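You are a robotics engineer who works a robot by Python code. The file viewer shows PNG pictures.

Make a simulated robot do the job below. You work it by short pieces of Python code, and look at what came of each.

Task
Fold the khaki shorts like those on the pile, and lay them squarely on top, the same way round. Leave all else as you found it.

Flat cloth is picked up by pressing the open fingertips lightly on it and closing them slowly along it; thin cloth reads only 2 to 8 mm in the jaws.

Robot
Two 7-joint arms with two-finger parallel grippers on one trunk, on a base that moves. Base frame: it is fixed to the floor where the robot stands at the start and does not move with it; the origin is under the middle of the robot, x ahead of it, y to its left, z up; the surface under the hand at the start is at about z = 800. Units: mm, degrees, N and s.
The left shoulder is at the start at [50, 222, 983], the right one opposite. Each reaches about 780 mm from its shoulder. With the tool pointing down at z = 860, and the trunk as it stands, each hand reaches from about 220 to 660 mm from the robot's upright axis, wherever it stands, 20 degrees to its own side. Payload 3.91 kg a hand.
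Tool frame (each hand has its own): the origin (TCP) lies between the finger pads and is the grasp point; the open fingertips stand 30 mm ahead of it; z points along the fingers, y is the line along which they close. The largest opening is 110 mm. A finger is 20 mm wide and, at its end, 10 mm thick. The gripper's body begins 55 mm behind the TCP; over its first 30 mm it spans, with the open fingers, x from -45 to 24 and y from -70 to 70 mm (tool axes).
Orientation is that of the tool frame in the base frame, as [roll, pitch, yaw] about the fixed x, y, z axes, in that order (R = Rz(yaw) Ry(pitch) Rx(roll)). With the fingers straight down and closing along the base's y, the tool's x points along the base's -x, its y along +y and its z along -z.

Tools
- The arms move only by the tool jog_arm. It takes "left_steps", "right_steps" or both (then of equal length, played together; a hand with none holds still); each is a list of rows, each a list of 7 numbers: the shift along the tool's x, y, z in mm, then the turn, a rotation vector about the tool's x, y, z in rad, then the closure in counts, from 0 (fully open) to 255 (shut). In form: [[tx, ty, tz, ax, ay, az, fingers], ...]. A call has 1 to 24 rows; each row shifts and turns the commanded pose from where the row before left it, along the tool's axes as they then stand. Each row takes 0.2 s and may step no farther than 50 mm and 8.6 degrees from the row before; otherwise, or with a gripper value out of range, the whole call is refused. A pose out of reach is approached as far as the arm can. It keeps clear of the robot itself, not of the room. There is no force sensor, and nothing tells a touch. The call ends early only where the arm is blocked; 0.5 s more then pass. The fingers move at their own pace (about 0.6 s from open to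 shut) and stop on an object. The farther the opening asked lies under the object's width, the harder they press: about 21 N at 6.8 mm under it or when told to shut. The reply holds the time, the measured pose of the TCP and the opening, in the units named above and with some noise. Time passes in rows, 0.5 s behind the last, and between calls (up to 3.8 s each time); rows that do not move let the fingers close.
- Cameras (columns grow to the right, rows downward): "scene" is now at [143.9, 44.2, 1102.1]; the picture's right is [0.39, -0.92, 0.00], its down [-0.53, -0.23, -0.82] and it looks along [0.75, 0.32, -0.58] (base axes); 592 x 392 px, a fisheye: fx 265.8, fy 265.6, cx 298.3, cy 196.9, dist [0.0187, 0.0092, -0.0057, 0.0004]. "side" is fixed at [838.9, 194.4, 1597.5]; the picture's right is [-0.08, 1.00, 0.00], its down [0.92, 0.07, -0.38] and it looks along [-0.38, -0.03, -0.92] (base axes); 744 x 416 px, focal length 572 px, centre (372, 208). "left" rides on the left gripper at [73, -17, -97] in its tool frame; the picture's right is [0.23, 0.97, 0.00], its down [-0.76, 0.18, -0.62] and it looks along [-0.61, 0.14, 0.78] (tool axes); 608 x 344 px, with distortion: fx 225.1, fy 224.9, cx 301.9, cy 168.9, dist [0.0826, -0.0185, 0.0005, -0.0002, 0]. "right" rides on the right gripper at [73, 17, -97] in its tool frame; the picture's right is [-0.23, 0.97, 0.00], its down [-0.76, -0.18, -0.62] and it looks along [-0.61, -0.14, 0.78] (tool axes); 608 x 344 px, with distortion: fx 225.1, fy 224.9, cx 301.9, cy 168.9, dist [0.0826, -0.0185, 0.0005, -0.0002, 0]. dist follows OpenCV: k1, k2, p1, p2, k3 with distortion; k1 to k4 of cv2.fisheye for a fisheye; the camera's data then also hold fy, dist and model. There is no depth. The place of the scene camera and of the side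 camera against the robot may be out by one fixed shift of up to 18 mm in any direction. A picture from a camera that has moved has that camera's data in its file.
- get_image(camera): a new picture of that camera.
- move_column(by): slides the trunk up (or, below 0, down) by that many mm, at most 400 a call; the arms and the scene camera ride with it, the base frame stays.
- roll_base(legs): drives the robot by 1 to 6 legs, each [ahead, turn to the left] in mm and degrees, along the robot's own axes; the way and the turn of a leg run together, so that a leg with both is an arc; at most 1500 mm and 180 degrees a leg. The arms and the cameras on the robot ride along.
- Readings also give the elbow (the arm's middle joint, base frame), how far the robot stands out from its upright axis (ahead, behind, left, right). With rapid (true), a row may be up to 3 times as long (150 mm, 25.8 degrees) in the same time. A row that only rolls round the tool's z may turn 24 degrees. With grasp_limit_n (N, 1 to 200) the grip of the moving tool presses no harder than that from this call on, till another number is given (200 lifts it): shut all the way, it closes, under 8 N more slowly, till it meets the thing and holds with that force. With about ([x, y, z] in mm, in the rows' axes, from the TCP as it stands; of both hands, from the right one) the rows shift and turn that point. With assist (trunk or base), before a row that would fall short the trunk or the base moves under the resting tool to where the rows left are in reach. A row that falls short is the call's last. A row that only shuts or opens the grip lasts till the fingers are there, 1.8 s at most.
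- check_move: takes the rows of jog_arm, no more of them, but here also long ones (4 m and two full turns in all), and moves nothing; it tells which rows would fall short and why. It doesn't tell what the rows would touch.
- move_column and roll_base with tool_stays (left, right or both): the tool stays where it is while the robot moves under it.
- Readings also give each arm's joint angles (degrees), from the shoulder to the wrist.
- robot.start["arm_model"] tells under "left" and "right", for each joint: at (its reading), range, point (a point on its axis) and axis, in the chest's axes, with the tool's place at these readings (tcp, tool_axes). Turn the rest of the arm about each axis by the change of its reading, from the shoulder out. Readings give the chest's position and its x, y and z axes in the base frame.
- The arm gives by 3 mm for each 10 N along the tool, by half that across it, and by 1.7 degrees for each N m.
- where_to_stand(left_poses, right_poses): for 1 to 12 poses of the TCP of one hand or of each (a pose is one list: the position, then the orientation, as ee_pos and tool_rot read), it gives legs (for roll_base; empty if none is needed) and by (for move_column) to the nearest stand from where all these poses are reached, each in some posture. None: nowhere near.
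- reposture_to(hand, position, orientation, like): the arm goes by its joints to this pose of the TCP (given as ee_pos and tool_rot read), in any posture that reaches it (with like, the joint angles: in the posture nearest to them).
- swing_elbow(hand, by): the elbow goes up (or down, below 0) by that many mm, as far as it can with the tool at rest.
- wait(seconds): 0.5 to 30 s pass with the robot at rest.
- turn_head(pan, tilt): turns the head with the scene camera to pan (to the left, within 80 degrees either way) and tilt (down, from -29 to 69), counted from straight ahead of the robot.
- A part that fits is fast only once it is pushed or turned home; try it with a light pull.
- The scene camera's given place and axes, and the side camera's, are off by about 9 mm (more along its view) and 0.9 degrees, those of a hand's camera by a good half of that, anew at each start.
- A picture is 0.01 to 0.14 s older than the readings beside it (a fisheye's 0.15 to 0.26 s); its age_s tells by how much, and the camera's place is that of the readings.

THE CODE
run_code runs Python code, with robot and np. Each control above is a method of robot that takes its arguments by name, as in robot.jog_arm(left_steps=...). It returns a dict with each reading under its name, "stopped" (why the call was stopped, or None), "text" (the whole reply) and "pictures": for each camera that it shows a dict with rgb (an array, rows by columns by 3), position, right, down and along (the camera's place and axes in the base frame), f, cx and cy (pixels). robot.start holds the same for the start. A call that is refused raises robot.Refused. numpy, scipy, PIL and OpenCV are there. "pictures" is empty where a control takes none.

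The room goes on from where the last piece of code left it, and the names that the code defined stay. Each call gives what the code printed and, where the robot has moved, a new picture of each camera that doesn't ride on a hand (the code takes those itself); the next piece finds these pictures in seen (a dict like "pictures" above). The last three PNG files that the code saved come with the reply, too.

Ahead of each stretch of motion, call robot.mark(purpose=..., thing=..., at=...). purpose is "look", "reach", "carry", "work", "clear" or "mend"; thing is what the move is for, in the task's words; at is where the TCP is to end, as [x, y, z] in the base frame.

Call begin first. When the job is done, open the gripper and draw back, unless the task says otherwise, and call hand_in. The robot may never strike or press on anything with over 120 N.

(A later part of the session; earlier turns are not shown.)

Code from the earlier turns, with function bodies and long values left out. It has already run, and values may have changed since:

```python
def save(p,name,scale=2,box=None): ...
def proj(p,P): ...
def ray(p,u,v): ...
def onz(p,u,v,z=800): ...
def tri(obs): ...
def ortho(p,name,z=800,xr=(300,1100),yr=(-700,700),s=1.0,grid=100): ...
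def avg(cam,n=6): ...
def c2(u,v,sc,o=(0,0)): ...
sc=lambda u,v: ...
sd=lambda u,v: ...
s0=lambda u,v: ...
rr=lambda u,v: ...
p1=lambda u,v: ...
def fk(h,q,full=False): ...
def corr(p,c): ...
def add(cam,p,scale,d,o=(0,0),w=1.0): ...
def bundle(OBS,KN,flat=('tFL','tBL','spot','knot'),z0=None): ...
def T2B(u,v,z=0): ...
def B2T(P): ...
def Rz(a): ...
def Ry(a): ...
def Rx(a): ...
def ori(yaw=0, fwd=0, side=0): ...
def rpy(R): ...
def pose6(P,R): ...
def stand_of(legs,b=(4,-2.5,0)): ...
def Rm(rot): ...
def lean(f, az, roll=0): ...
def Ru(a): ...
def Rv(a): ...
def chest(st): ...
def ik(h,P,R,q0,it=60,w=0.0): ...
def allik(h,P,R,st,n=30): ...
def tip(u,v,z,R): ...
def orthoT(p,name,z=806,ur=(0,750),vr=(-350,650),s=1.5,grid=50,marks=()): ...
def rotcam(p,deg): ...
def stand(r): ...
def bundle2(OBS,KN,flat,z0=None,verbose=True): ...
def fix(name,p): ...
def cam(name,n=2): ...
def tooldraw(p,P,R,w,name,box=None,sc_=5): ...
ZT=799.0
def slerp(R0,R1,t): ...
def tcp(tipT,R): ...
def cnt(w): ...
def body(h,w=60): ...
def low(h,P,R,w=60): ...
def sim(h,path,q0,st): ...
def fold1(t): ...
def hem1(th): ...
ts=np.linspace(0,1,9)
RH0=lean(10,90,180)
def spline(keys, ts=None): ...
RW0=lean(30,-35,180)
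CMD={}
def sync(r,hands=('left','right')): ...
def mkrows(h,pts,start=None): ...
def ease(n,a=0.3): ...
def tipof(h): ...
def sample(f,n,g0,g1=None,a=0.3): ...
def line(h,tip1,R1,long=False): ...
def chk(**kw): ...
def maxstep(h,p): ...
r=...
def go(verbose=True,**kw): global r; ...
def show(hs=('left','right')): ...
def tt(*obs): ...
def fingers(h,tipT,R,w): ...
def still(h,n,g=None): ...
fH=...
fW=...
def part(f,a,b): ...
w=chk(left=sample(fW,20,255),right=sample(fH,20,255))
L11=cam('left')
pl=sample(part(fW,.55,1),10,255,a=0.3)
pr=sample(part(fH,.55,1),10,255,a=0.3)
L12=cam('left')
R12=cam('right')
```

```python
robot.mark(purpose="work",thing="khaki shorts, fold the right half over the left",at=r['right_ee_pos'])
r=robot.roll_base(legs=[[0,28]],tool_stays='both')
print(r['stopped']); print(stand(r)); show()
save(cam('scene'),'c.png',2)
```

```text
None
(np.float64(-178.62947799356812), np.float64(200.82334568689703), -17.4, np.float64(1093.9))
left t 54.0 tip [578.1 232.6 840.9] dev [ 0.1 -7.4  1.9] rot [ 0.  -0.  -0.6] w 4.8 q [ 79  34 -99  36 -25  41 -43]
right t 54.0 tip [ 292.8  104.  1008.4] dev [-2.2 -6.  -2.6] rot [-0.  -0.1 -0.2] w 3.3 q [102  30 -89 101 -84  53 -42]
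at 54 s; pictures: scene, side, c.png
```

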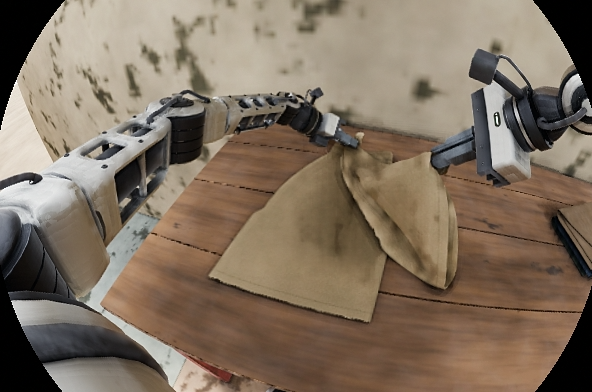

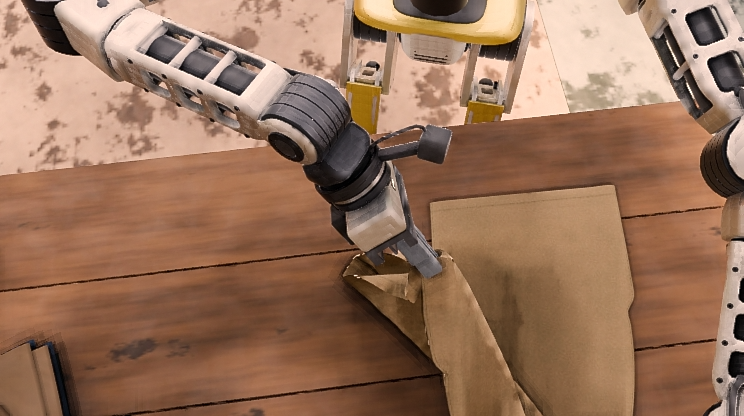

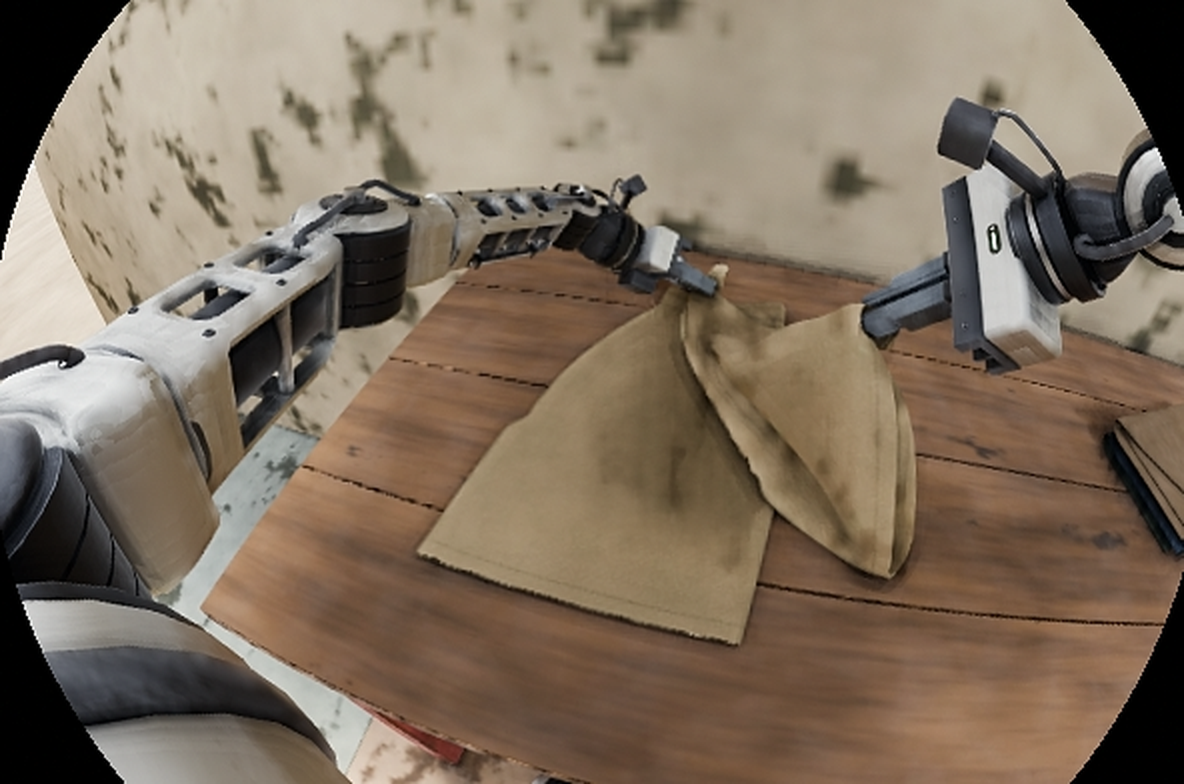

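```python
sync(r); RL=CMD['left'][1]; RRt=CMD['right'][1]
fW2=spline([(tipof('left'),RL),((573,188,ZT+105),Ru(4)@RL),((580,212,ZT+38),RL)])
fH2=spline([(tipof('right'),RRt),((243,168,ZT+268),Rv(-26)@Ru(10)@RH0),((256,248,ZT+220),Rv(-22)@RH0)])
print([round(np.linalg.norm(fW2(t)[0]-fH2(t)[0])) for t in ts], B2T(r['left_elbow']))
pl=sample(fW2,12,255); pr=sample(fH2,12,255); print(maxstep('left',pl),maxstep('right',pr))
w=chk(left=pl,right=pr)
if 'every row' in w['text']:
    robot.mark(purpose="work",thing="khaki shorts, fold the right half over the left",at=[float(a) for a in pr[-1][0]])
    go(left=pl,right=pr)
    L13=cam('left'); R13=cam('right'); save(L13,'a.png',2.5); save(R13,'b.png',2); save(cam('scene'),'c.png',3)
```

```text
[355, 356, 359, 364, 369, 372, 373, 373, 373] [ 219.8  466.1 1041.2]
(np.float64(20.5), np.float64(1.0)) (np.float64(24.5), np.float64(2.4))
every row is in reach
left t 57.3 tip [582.1 212.5 836.6] dev [ 2.1  0.5 -0.4] rot [-0.1  0.   0.1] w 4.8 q [ 78  30 -97  32 -26  41 -42]
right t 57.3 tip [ 255.7  248.9 1018.3] dev [-0.3  0.9 -0.7] rot [0.  0.2 0.4] w 3.3 q [116  -6 -92  85 -82  72 -17]
at 58 s; pictures: scene, side, a.png, b.png, c.png
```

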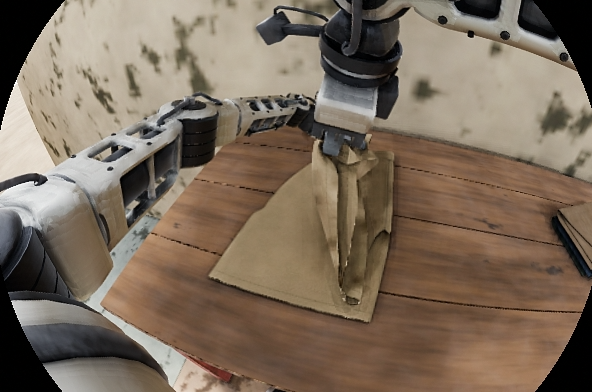

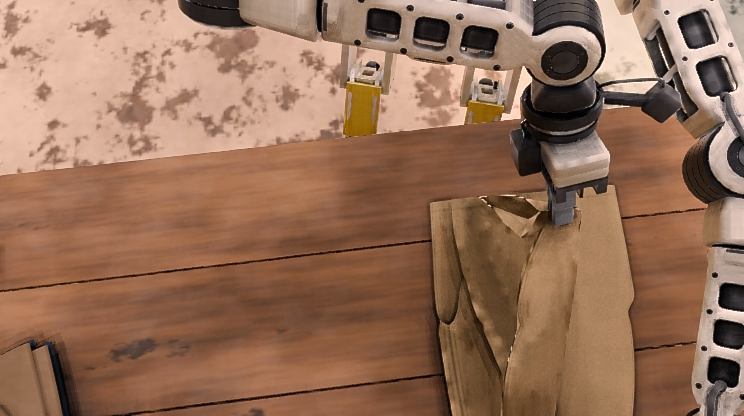

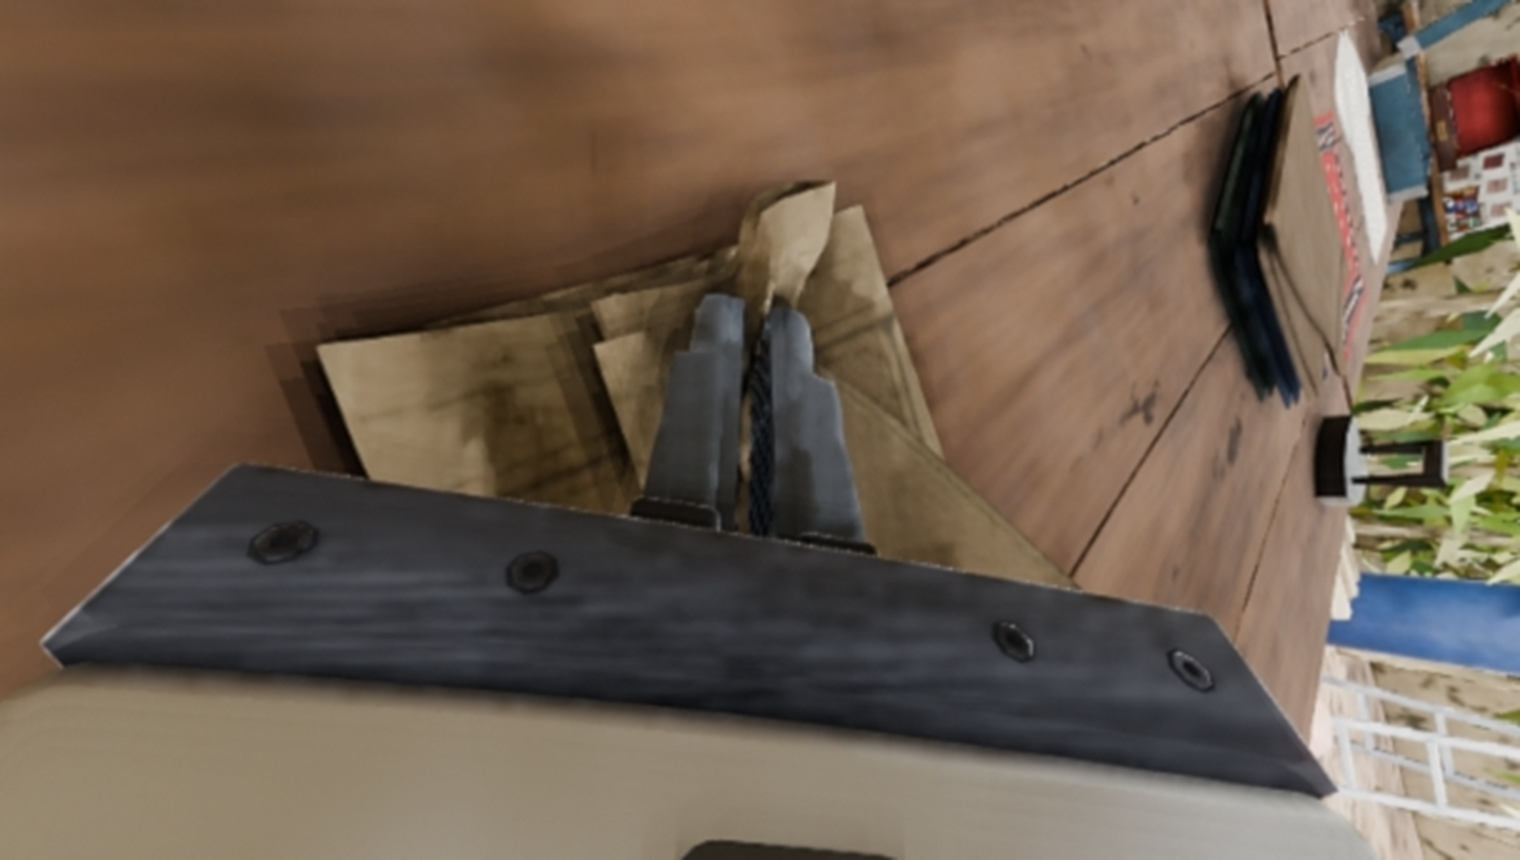

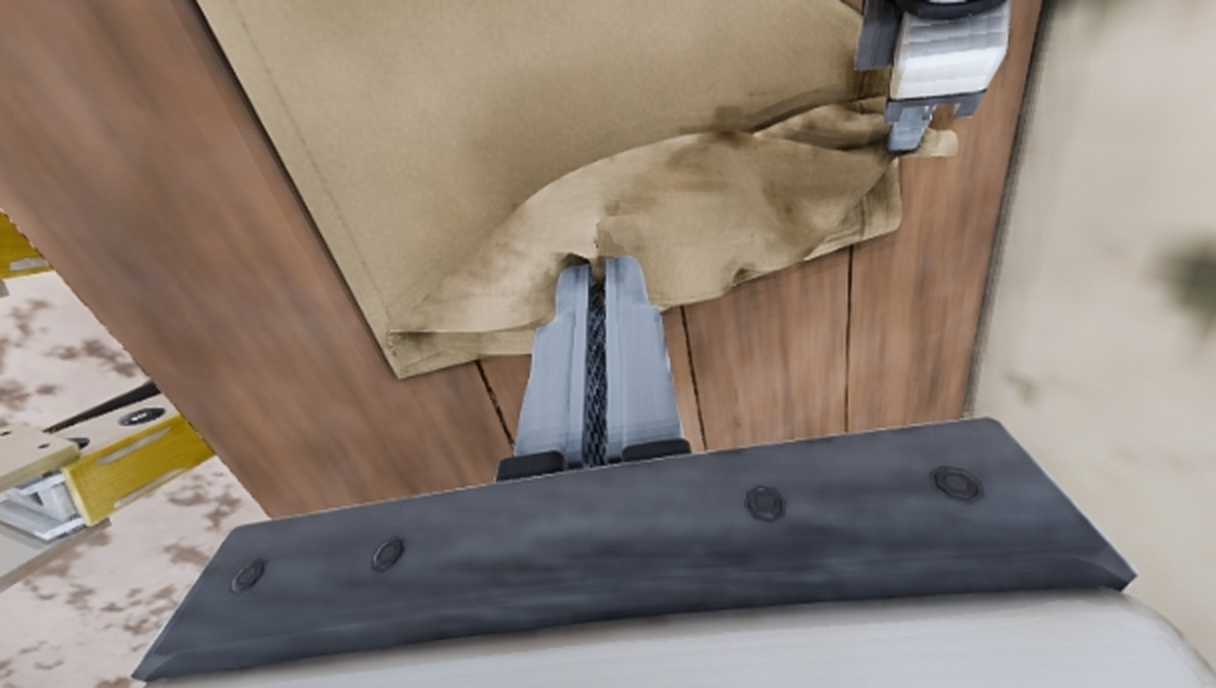

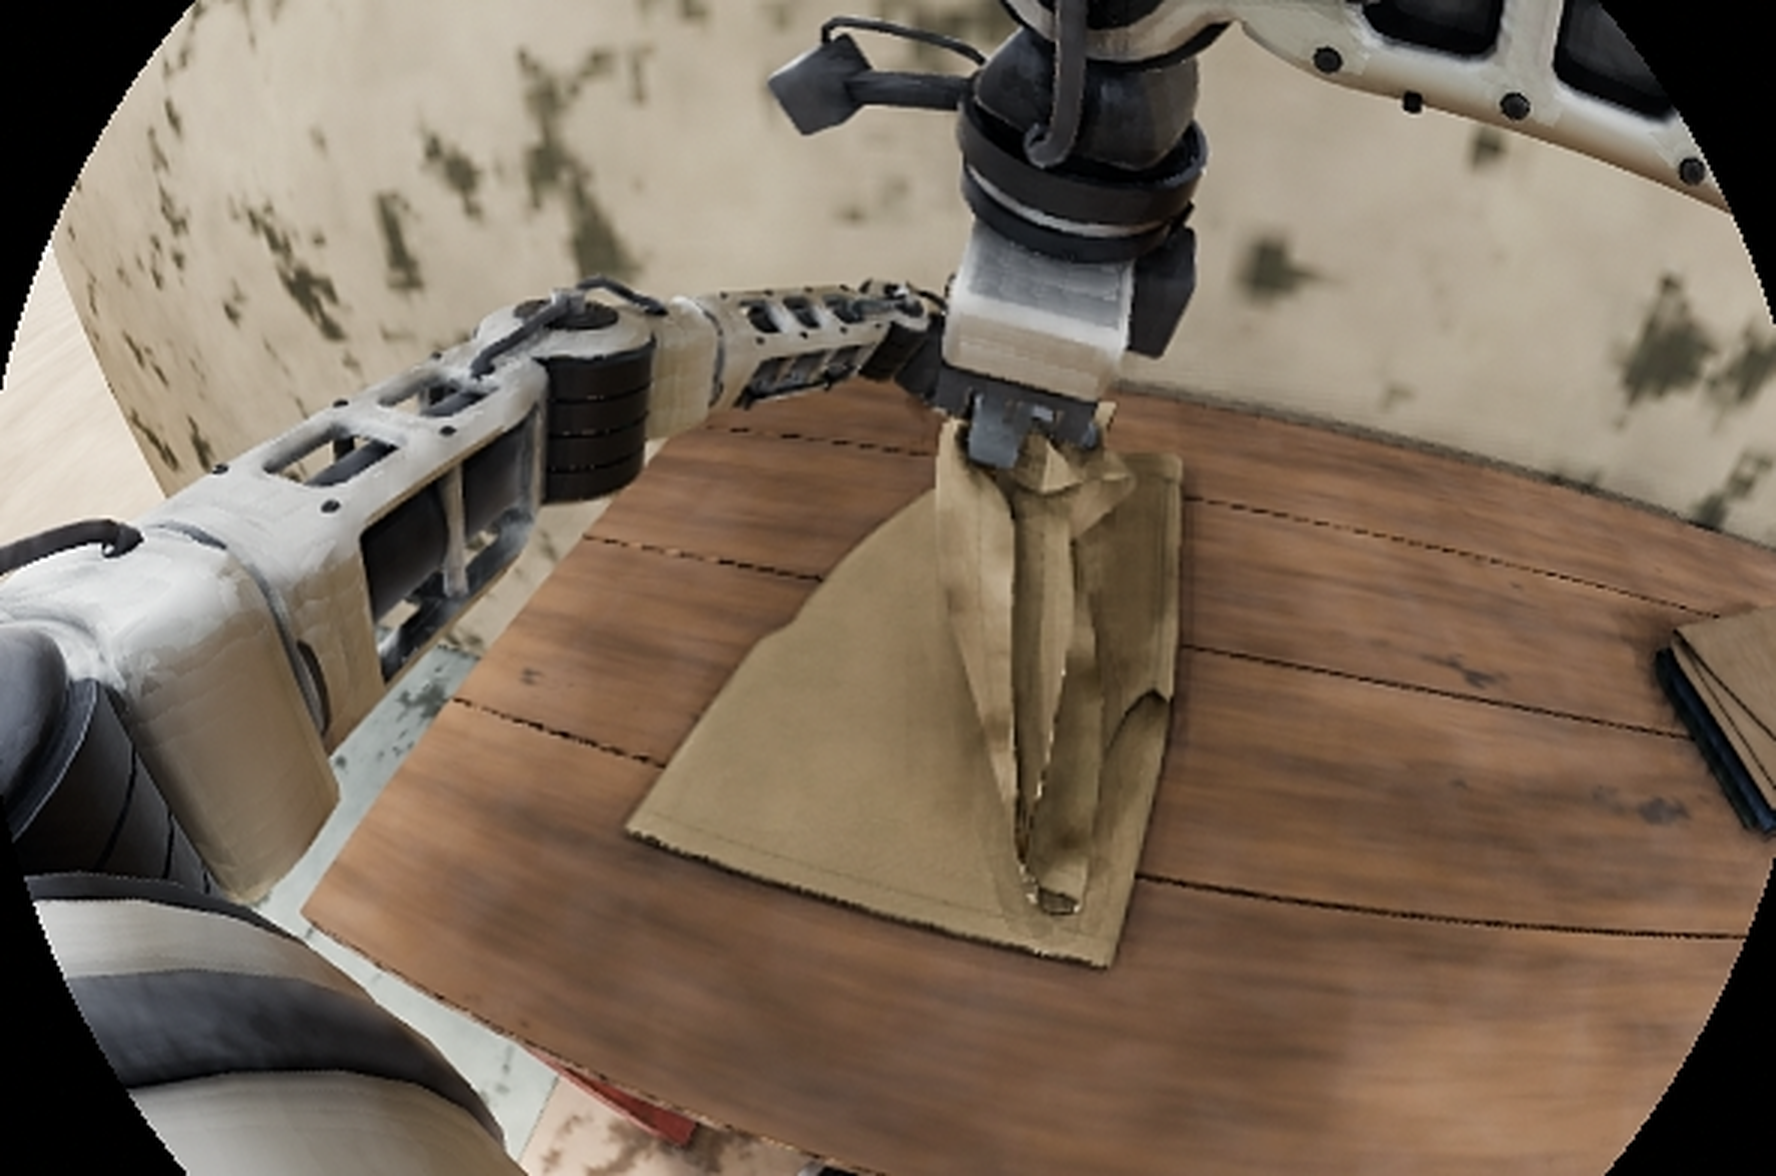

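```python
print('fold',tt((L13,862,205,2.5),(R13,899,230,2)),B2T(onz(L13,*c2(862,205,2.5),z=815)))
print('lower corner',B2T(onz(L13,*c2(318,346,2.5),z=813)))
SD13=cam('side'); P13=cam('scene')
orthoT(SD13,'a.png',z=806,ur=(80,420),vr=(50,460),s=3,grid=20)
orthoT(P13,'b.png',z=803,ur=(80,680),vr=(0,480),s=2)
orthoT(L13,'c.png',z=812,ur=(450,680),vr=(0,360),s=4,grid=20)
```

```text
fold (array([603.8, 122.6, 818.5]), array([0.8, 0.8])) [603.8 118.9 815. ]
lower corner [613.3 289.4 813. ]
at 58 s; pictures: a.png, b.png, c.png
```

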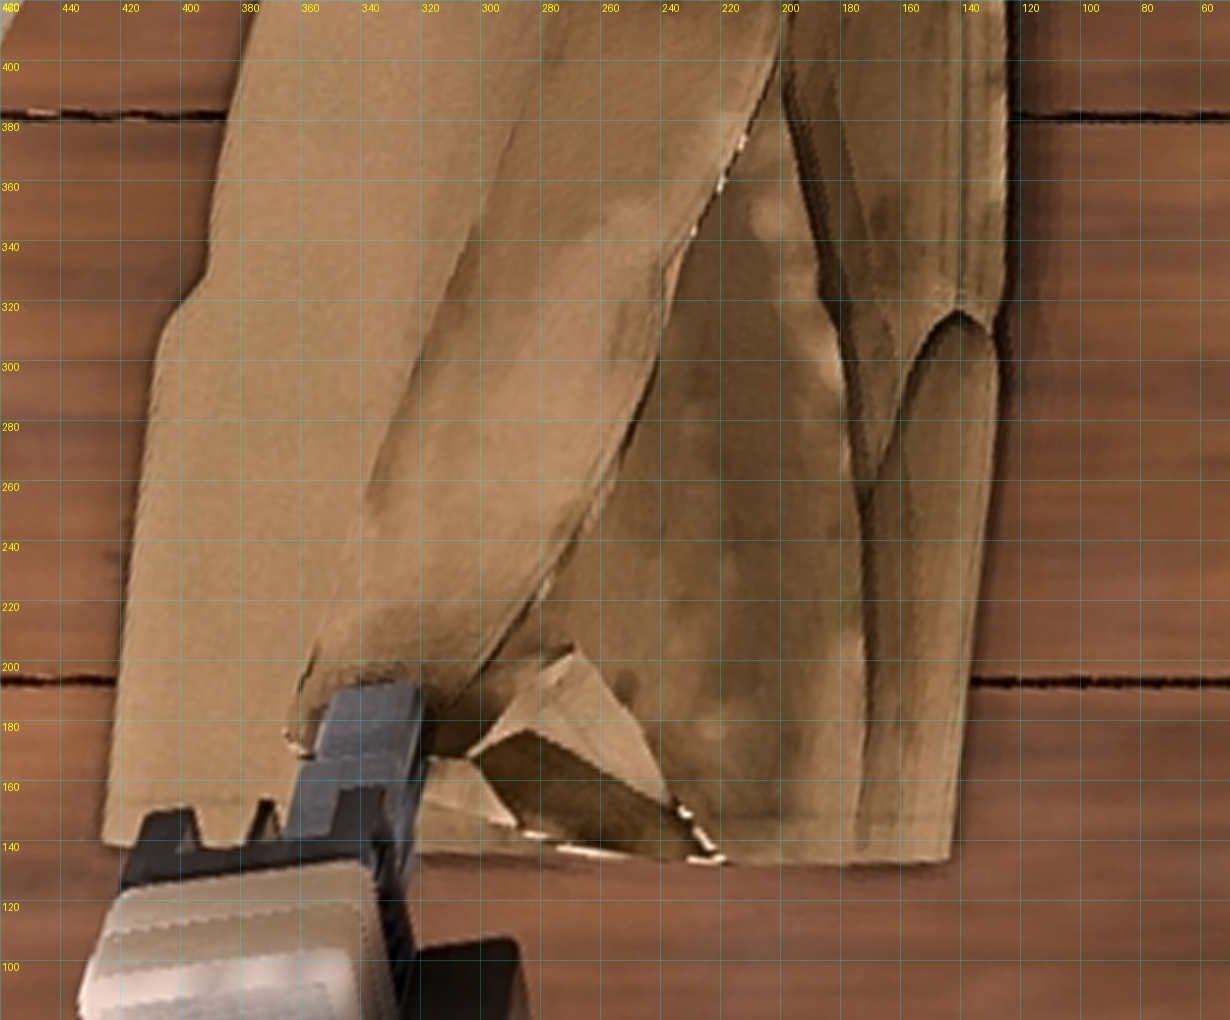

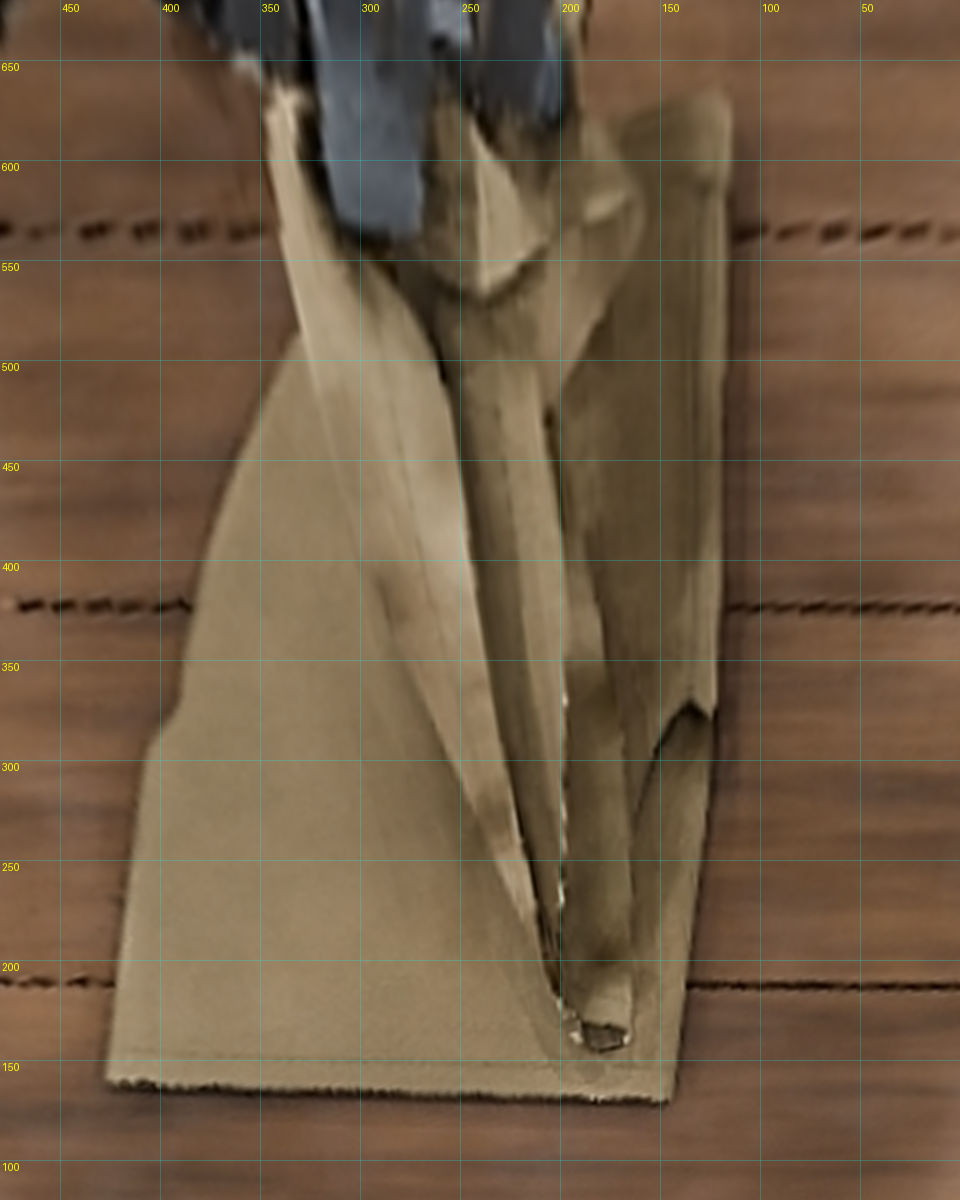

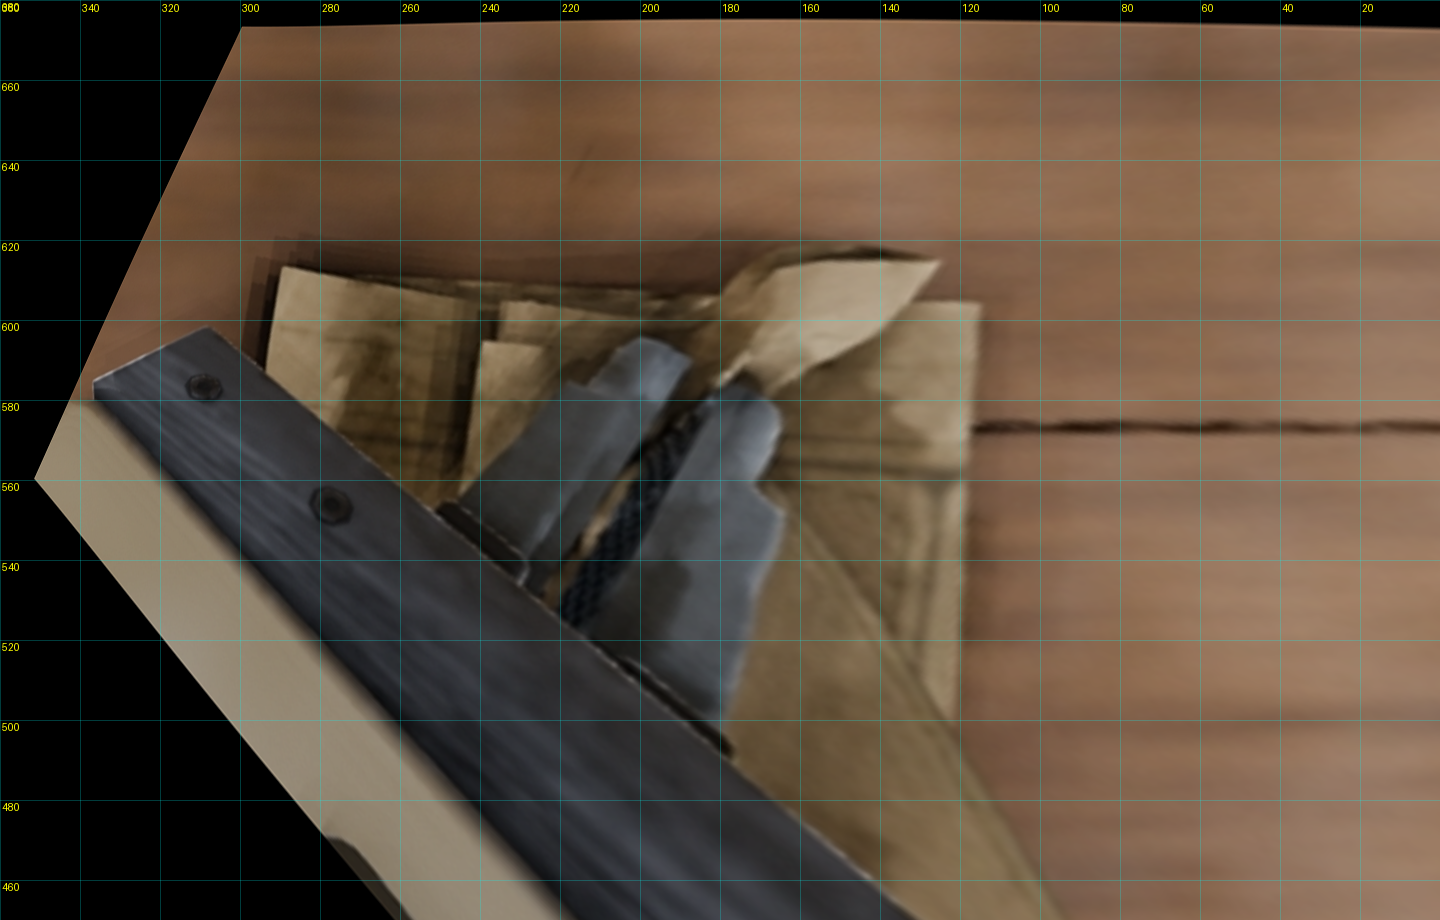

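```python
fW3=spline([(tipof('left'),RL),((577,160,ZT+108),Ru(8)@RL),((572,70,ZT+125),Ru(14)@RL)])
fH3=spline([(tipof('right'),CMD['right'][1]),((250,155,ZT+250),Rv(-20)@RH0),((240,40,ZT+246),Rv(-18)@RH0)])
print([round(np.linalg.norm(fW3(t)[0]-fH3(t)[0])) for t in ts])
pl=sample(fW3,11,255); pr=sample(fH3,11,255); print(maxstep('left',pl),maxstep('right',pr))
w=chk(left=pl,right=pr)
if 'every row' in w['text']:
    robot.mark(purpose="mend",thing="khaki shorts, bring the fold back to the centre seam",at=[float(a) for a in pr[-1][0]])
    go(left=pl,right=pr)
    L14=cam('left'); R14=cam('right'); save(L14,'a.png',2.5); save(R14,'b.png',2); save(cam('scene'),'c.png',3)
```

```text
[373, 368, 363, 359, 357, 355, 354, 354, 355]
(np.float64(23.2), np.float64(2.0)) (np.float64(28.4), np.float64(0.5))
every row is in reach
left t 60.9 tip [573.   72.3 922.4] dev [ 1.   2.3 -1.6] rot [-0.   0.1  0.1] w 4.8 q [  93    7 -115   21  -40   45  -13]
right t 60.9 tip [ 238.7   41.1 1043.9] dev [-1.3  1.1 -1.1] rot [ 0.1 -0.1 -0. ] w 3.3 q [116  30 -92 102 -75  78 -36]
at 63 s; pictures: scene, side, a.png, b.png, c.png
```

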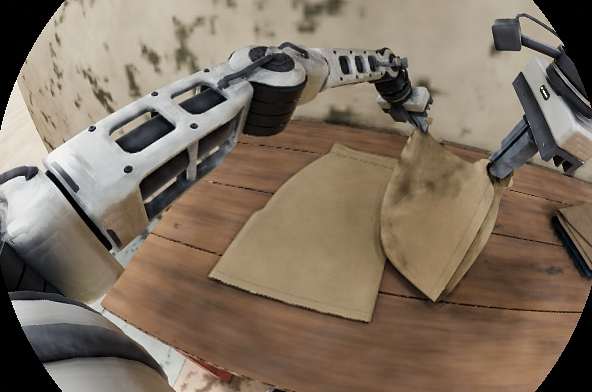

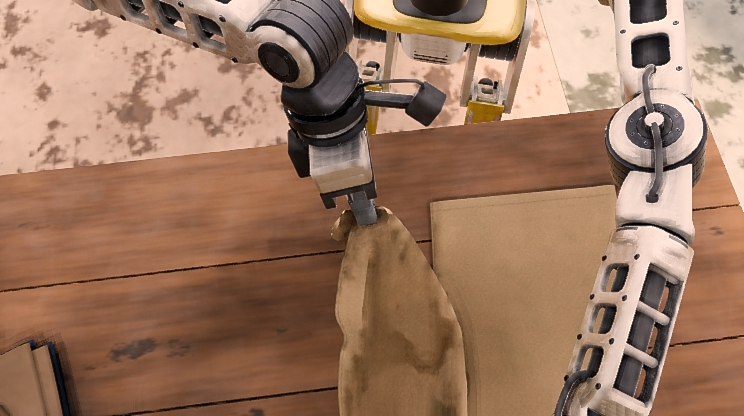

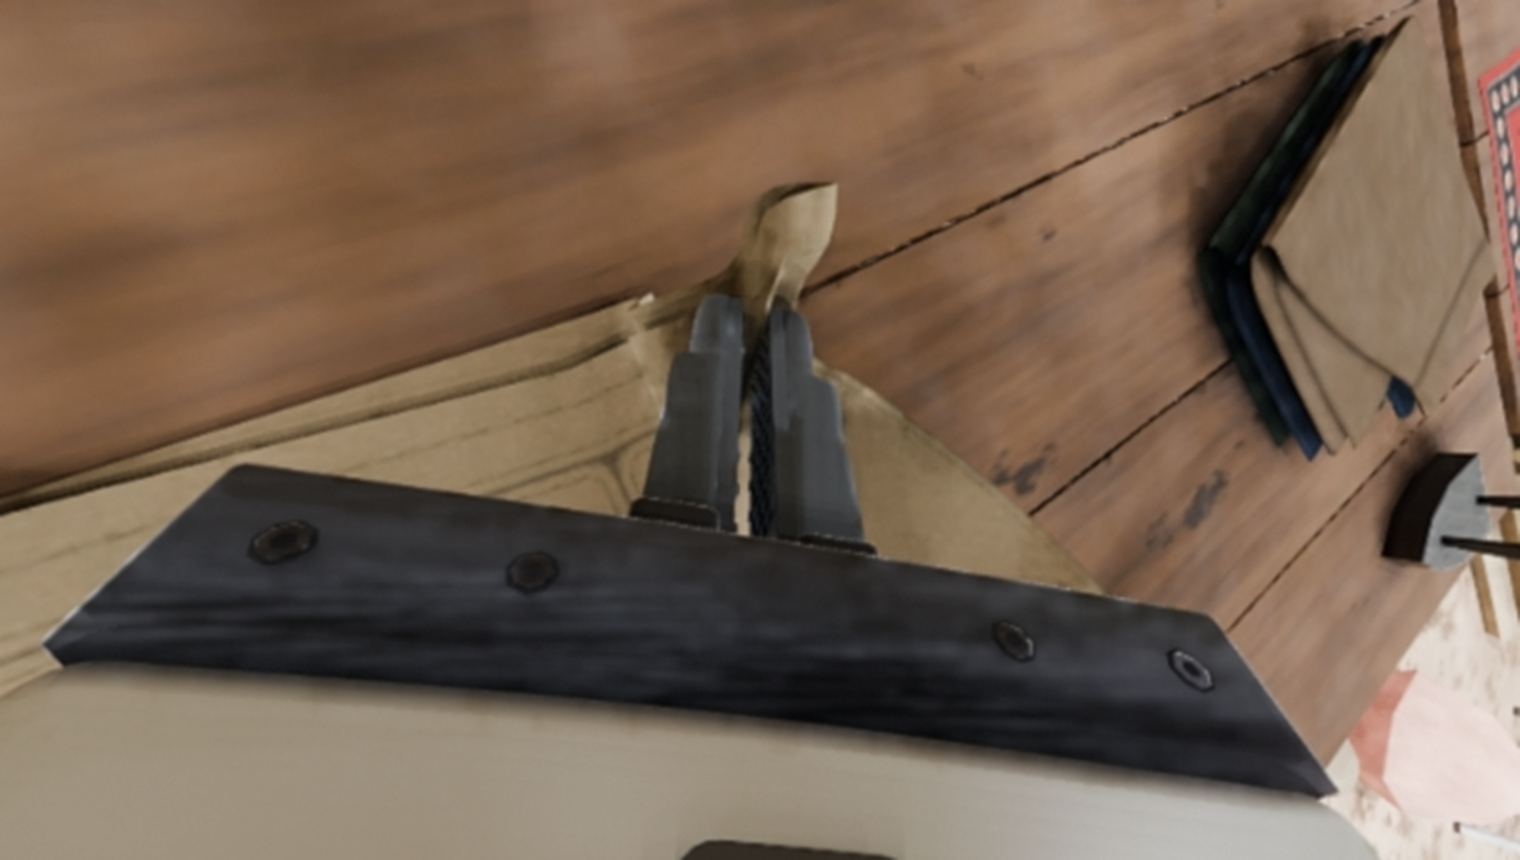

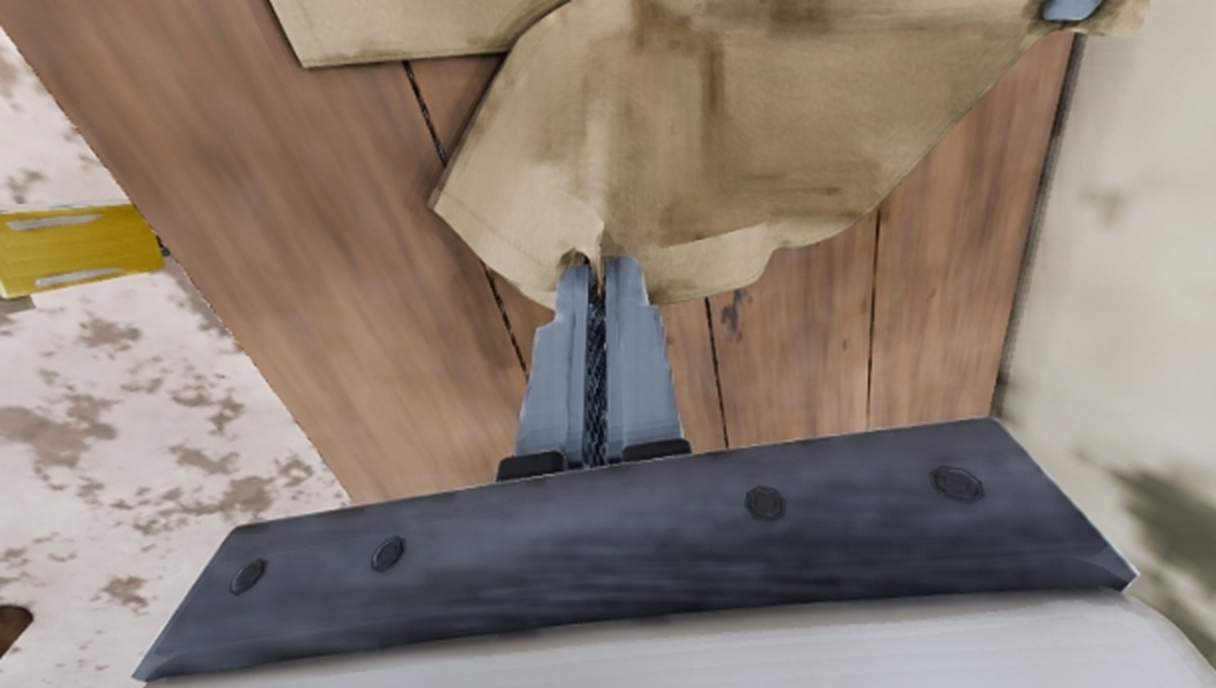

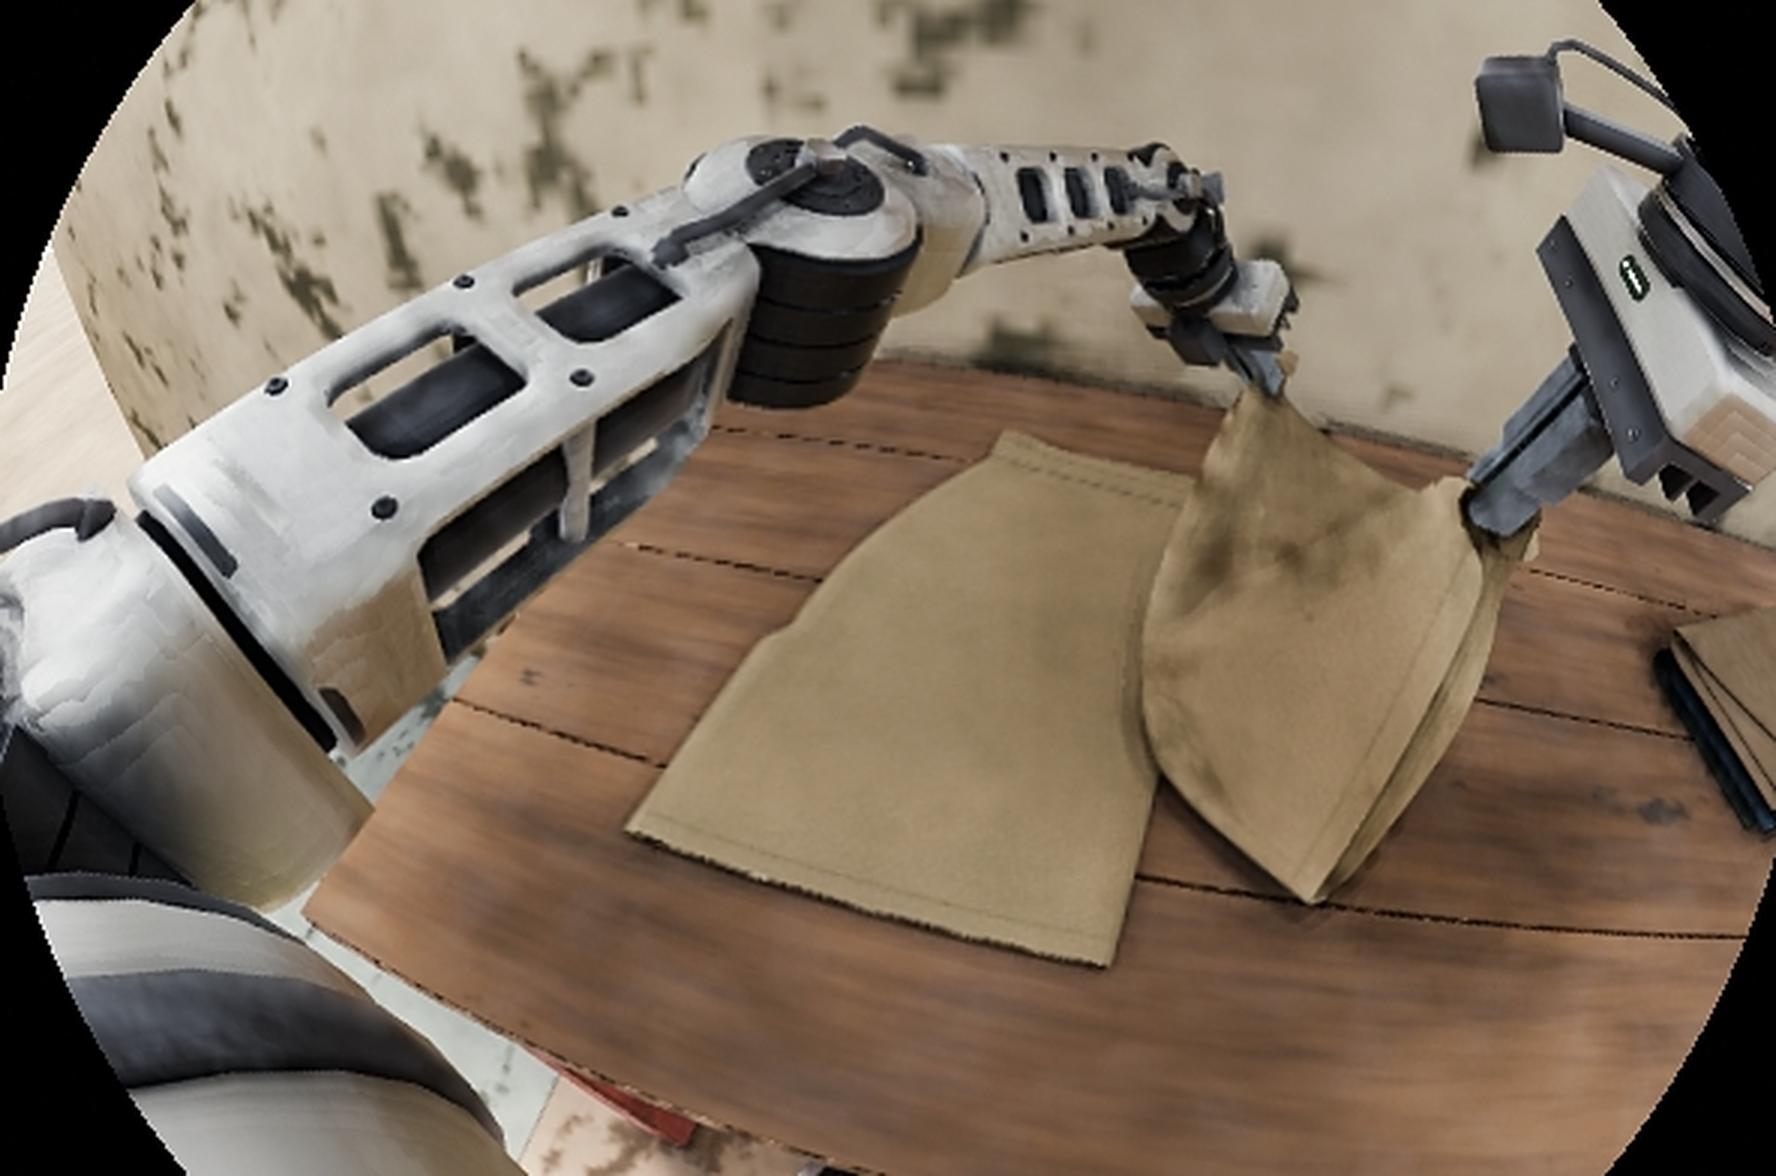

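```python
fW4=spline([(tipof('left'),CMD['left'][1]),((577,138,ZT+100),Ru(7)@RL),((581,197,ZT+37),RL)])
fH4=spline([(tipof('right'),CMD['right'][1]),((250,145,ZT+235),Rv(-19)@RH0),((246,240,ZT+183),Rv(-20)@RH0)])
print([round(np.linalg.norm(fW4(t)[0]-fH4(t)[0])) for t in ts])
pl=sample(fW4,12,255); pr=sample(fH4,12,255); print(maxstep('left',pl),maxstep('right',pr))
w=chk(left=pl,right=pr)
if 'every row' in w['text']:
    robot.mark(purpose="work",thing="khaki shorts, fold the right half over the left",at=[float(a) for a in pr[-1][0]])
    go(left=pl,right=pr)
    L15=cam('left'); R15=cam('right'); SD15=cam('side')
    orthoT(SD15,'a.png',z=806,ur=(80,420),vr=(20,460),s=2.5,grid=20)
    orthoT(L15,'b.png',z=812,ur=(450,680),vr=(0,360),s=4,grid=20)
    save(cam('scene'),'c.png',3)
```

```text
[355, 353, 353, 353, 354, 356, 359, 363, 368]
(np.float64(20.0), np.float64(1.6)) (np.float64(24.0), np.float64(0.2))
every row is in reach
left t 66.3 tip [580.  197.  836.1] dev [-1.   0.   0.1] rot [0.1 0.4 0.2] w 4.8 q [ 78  29 -99  32 -26  40 -41]
right t 66.3 tip [245.6 241.2 981.4] dev [-0.4  1.2 -0.6] rot [ 0.2  0.2 -0.2] w 3.3 q [113  -4 -95  90 -84  69 -14]
at 67 s; pictures: scene, side, a.png, b.png, c.png
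```

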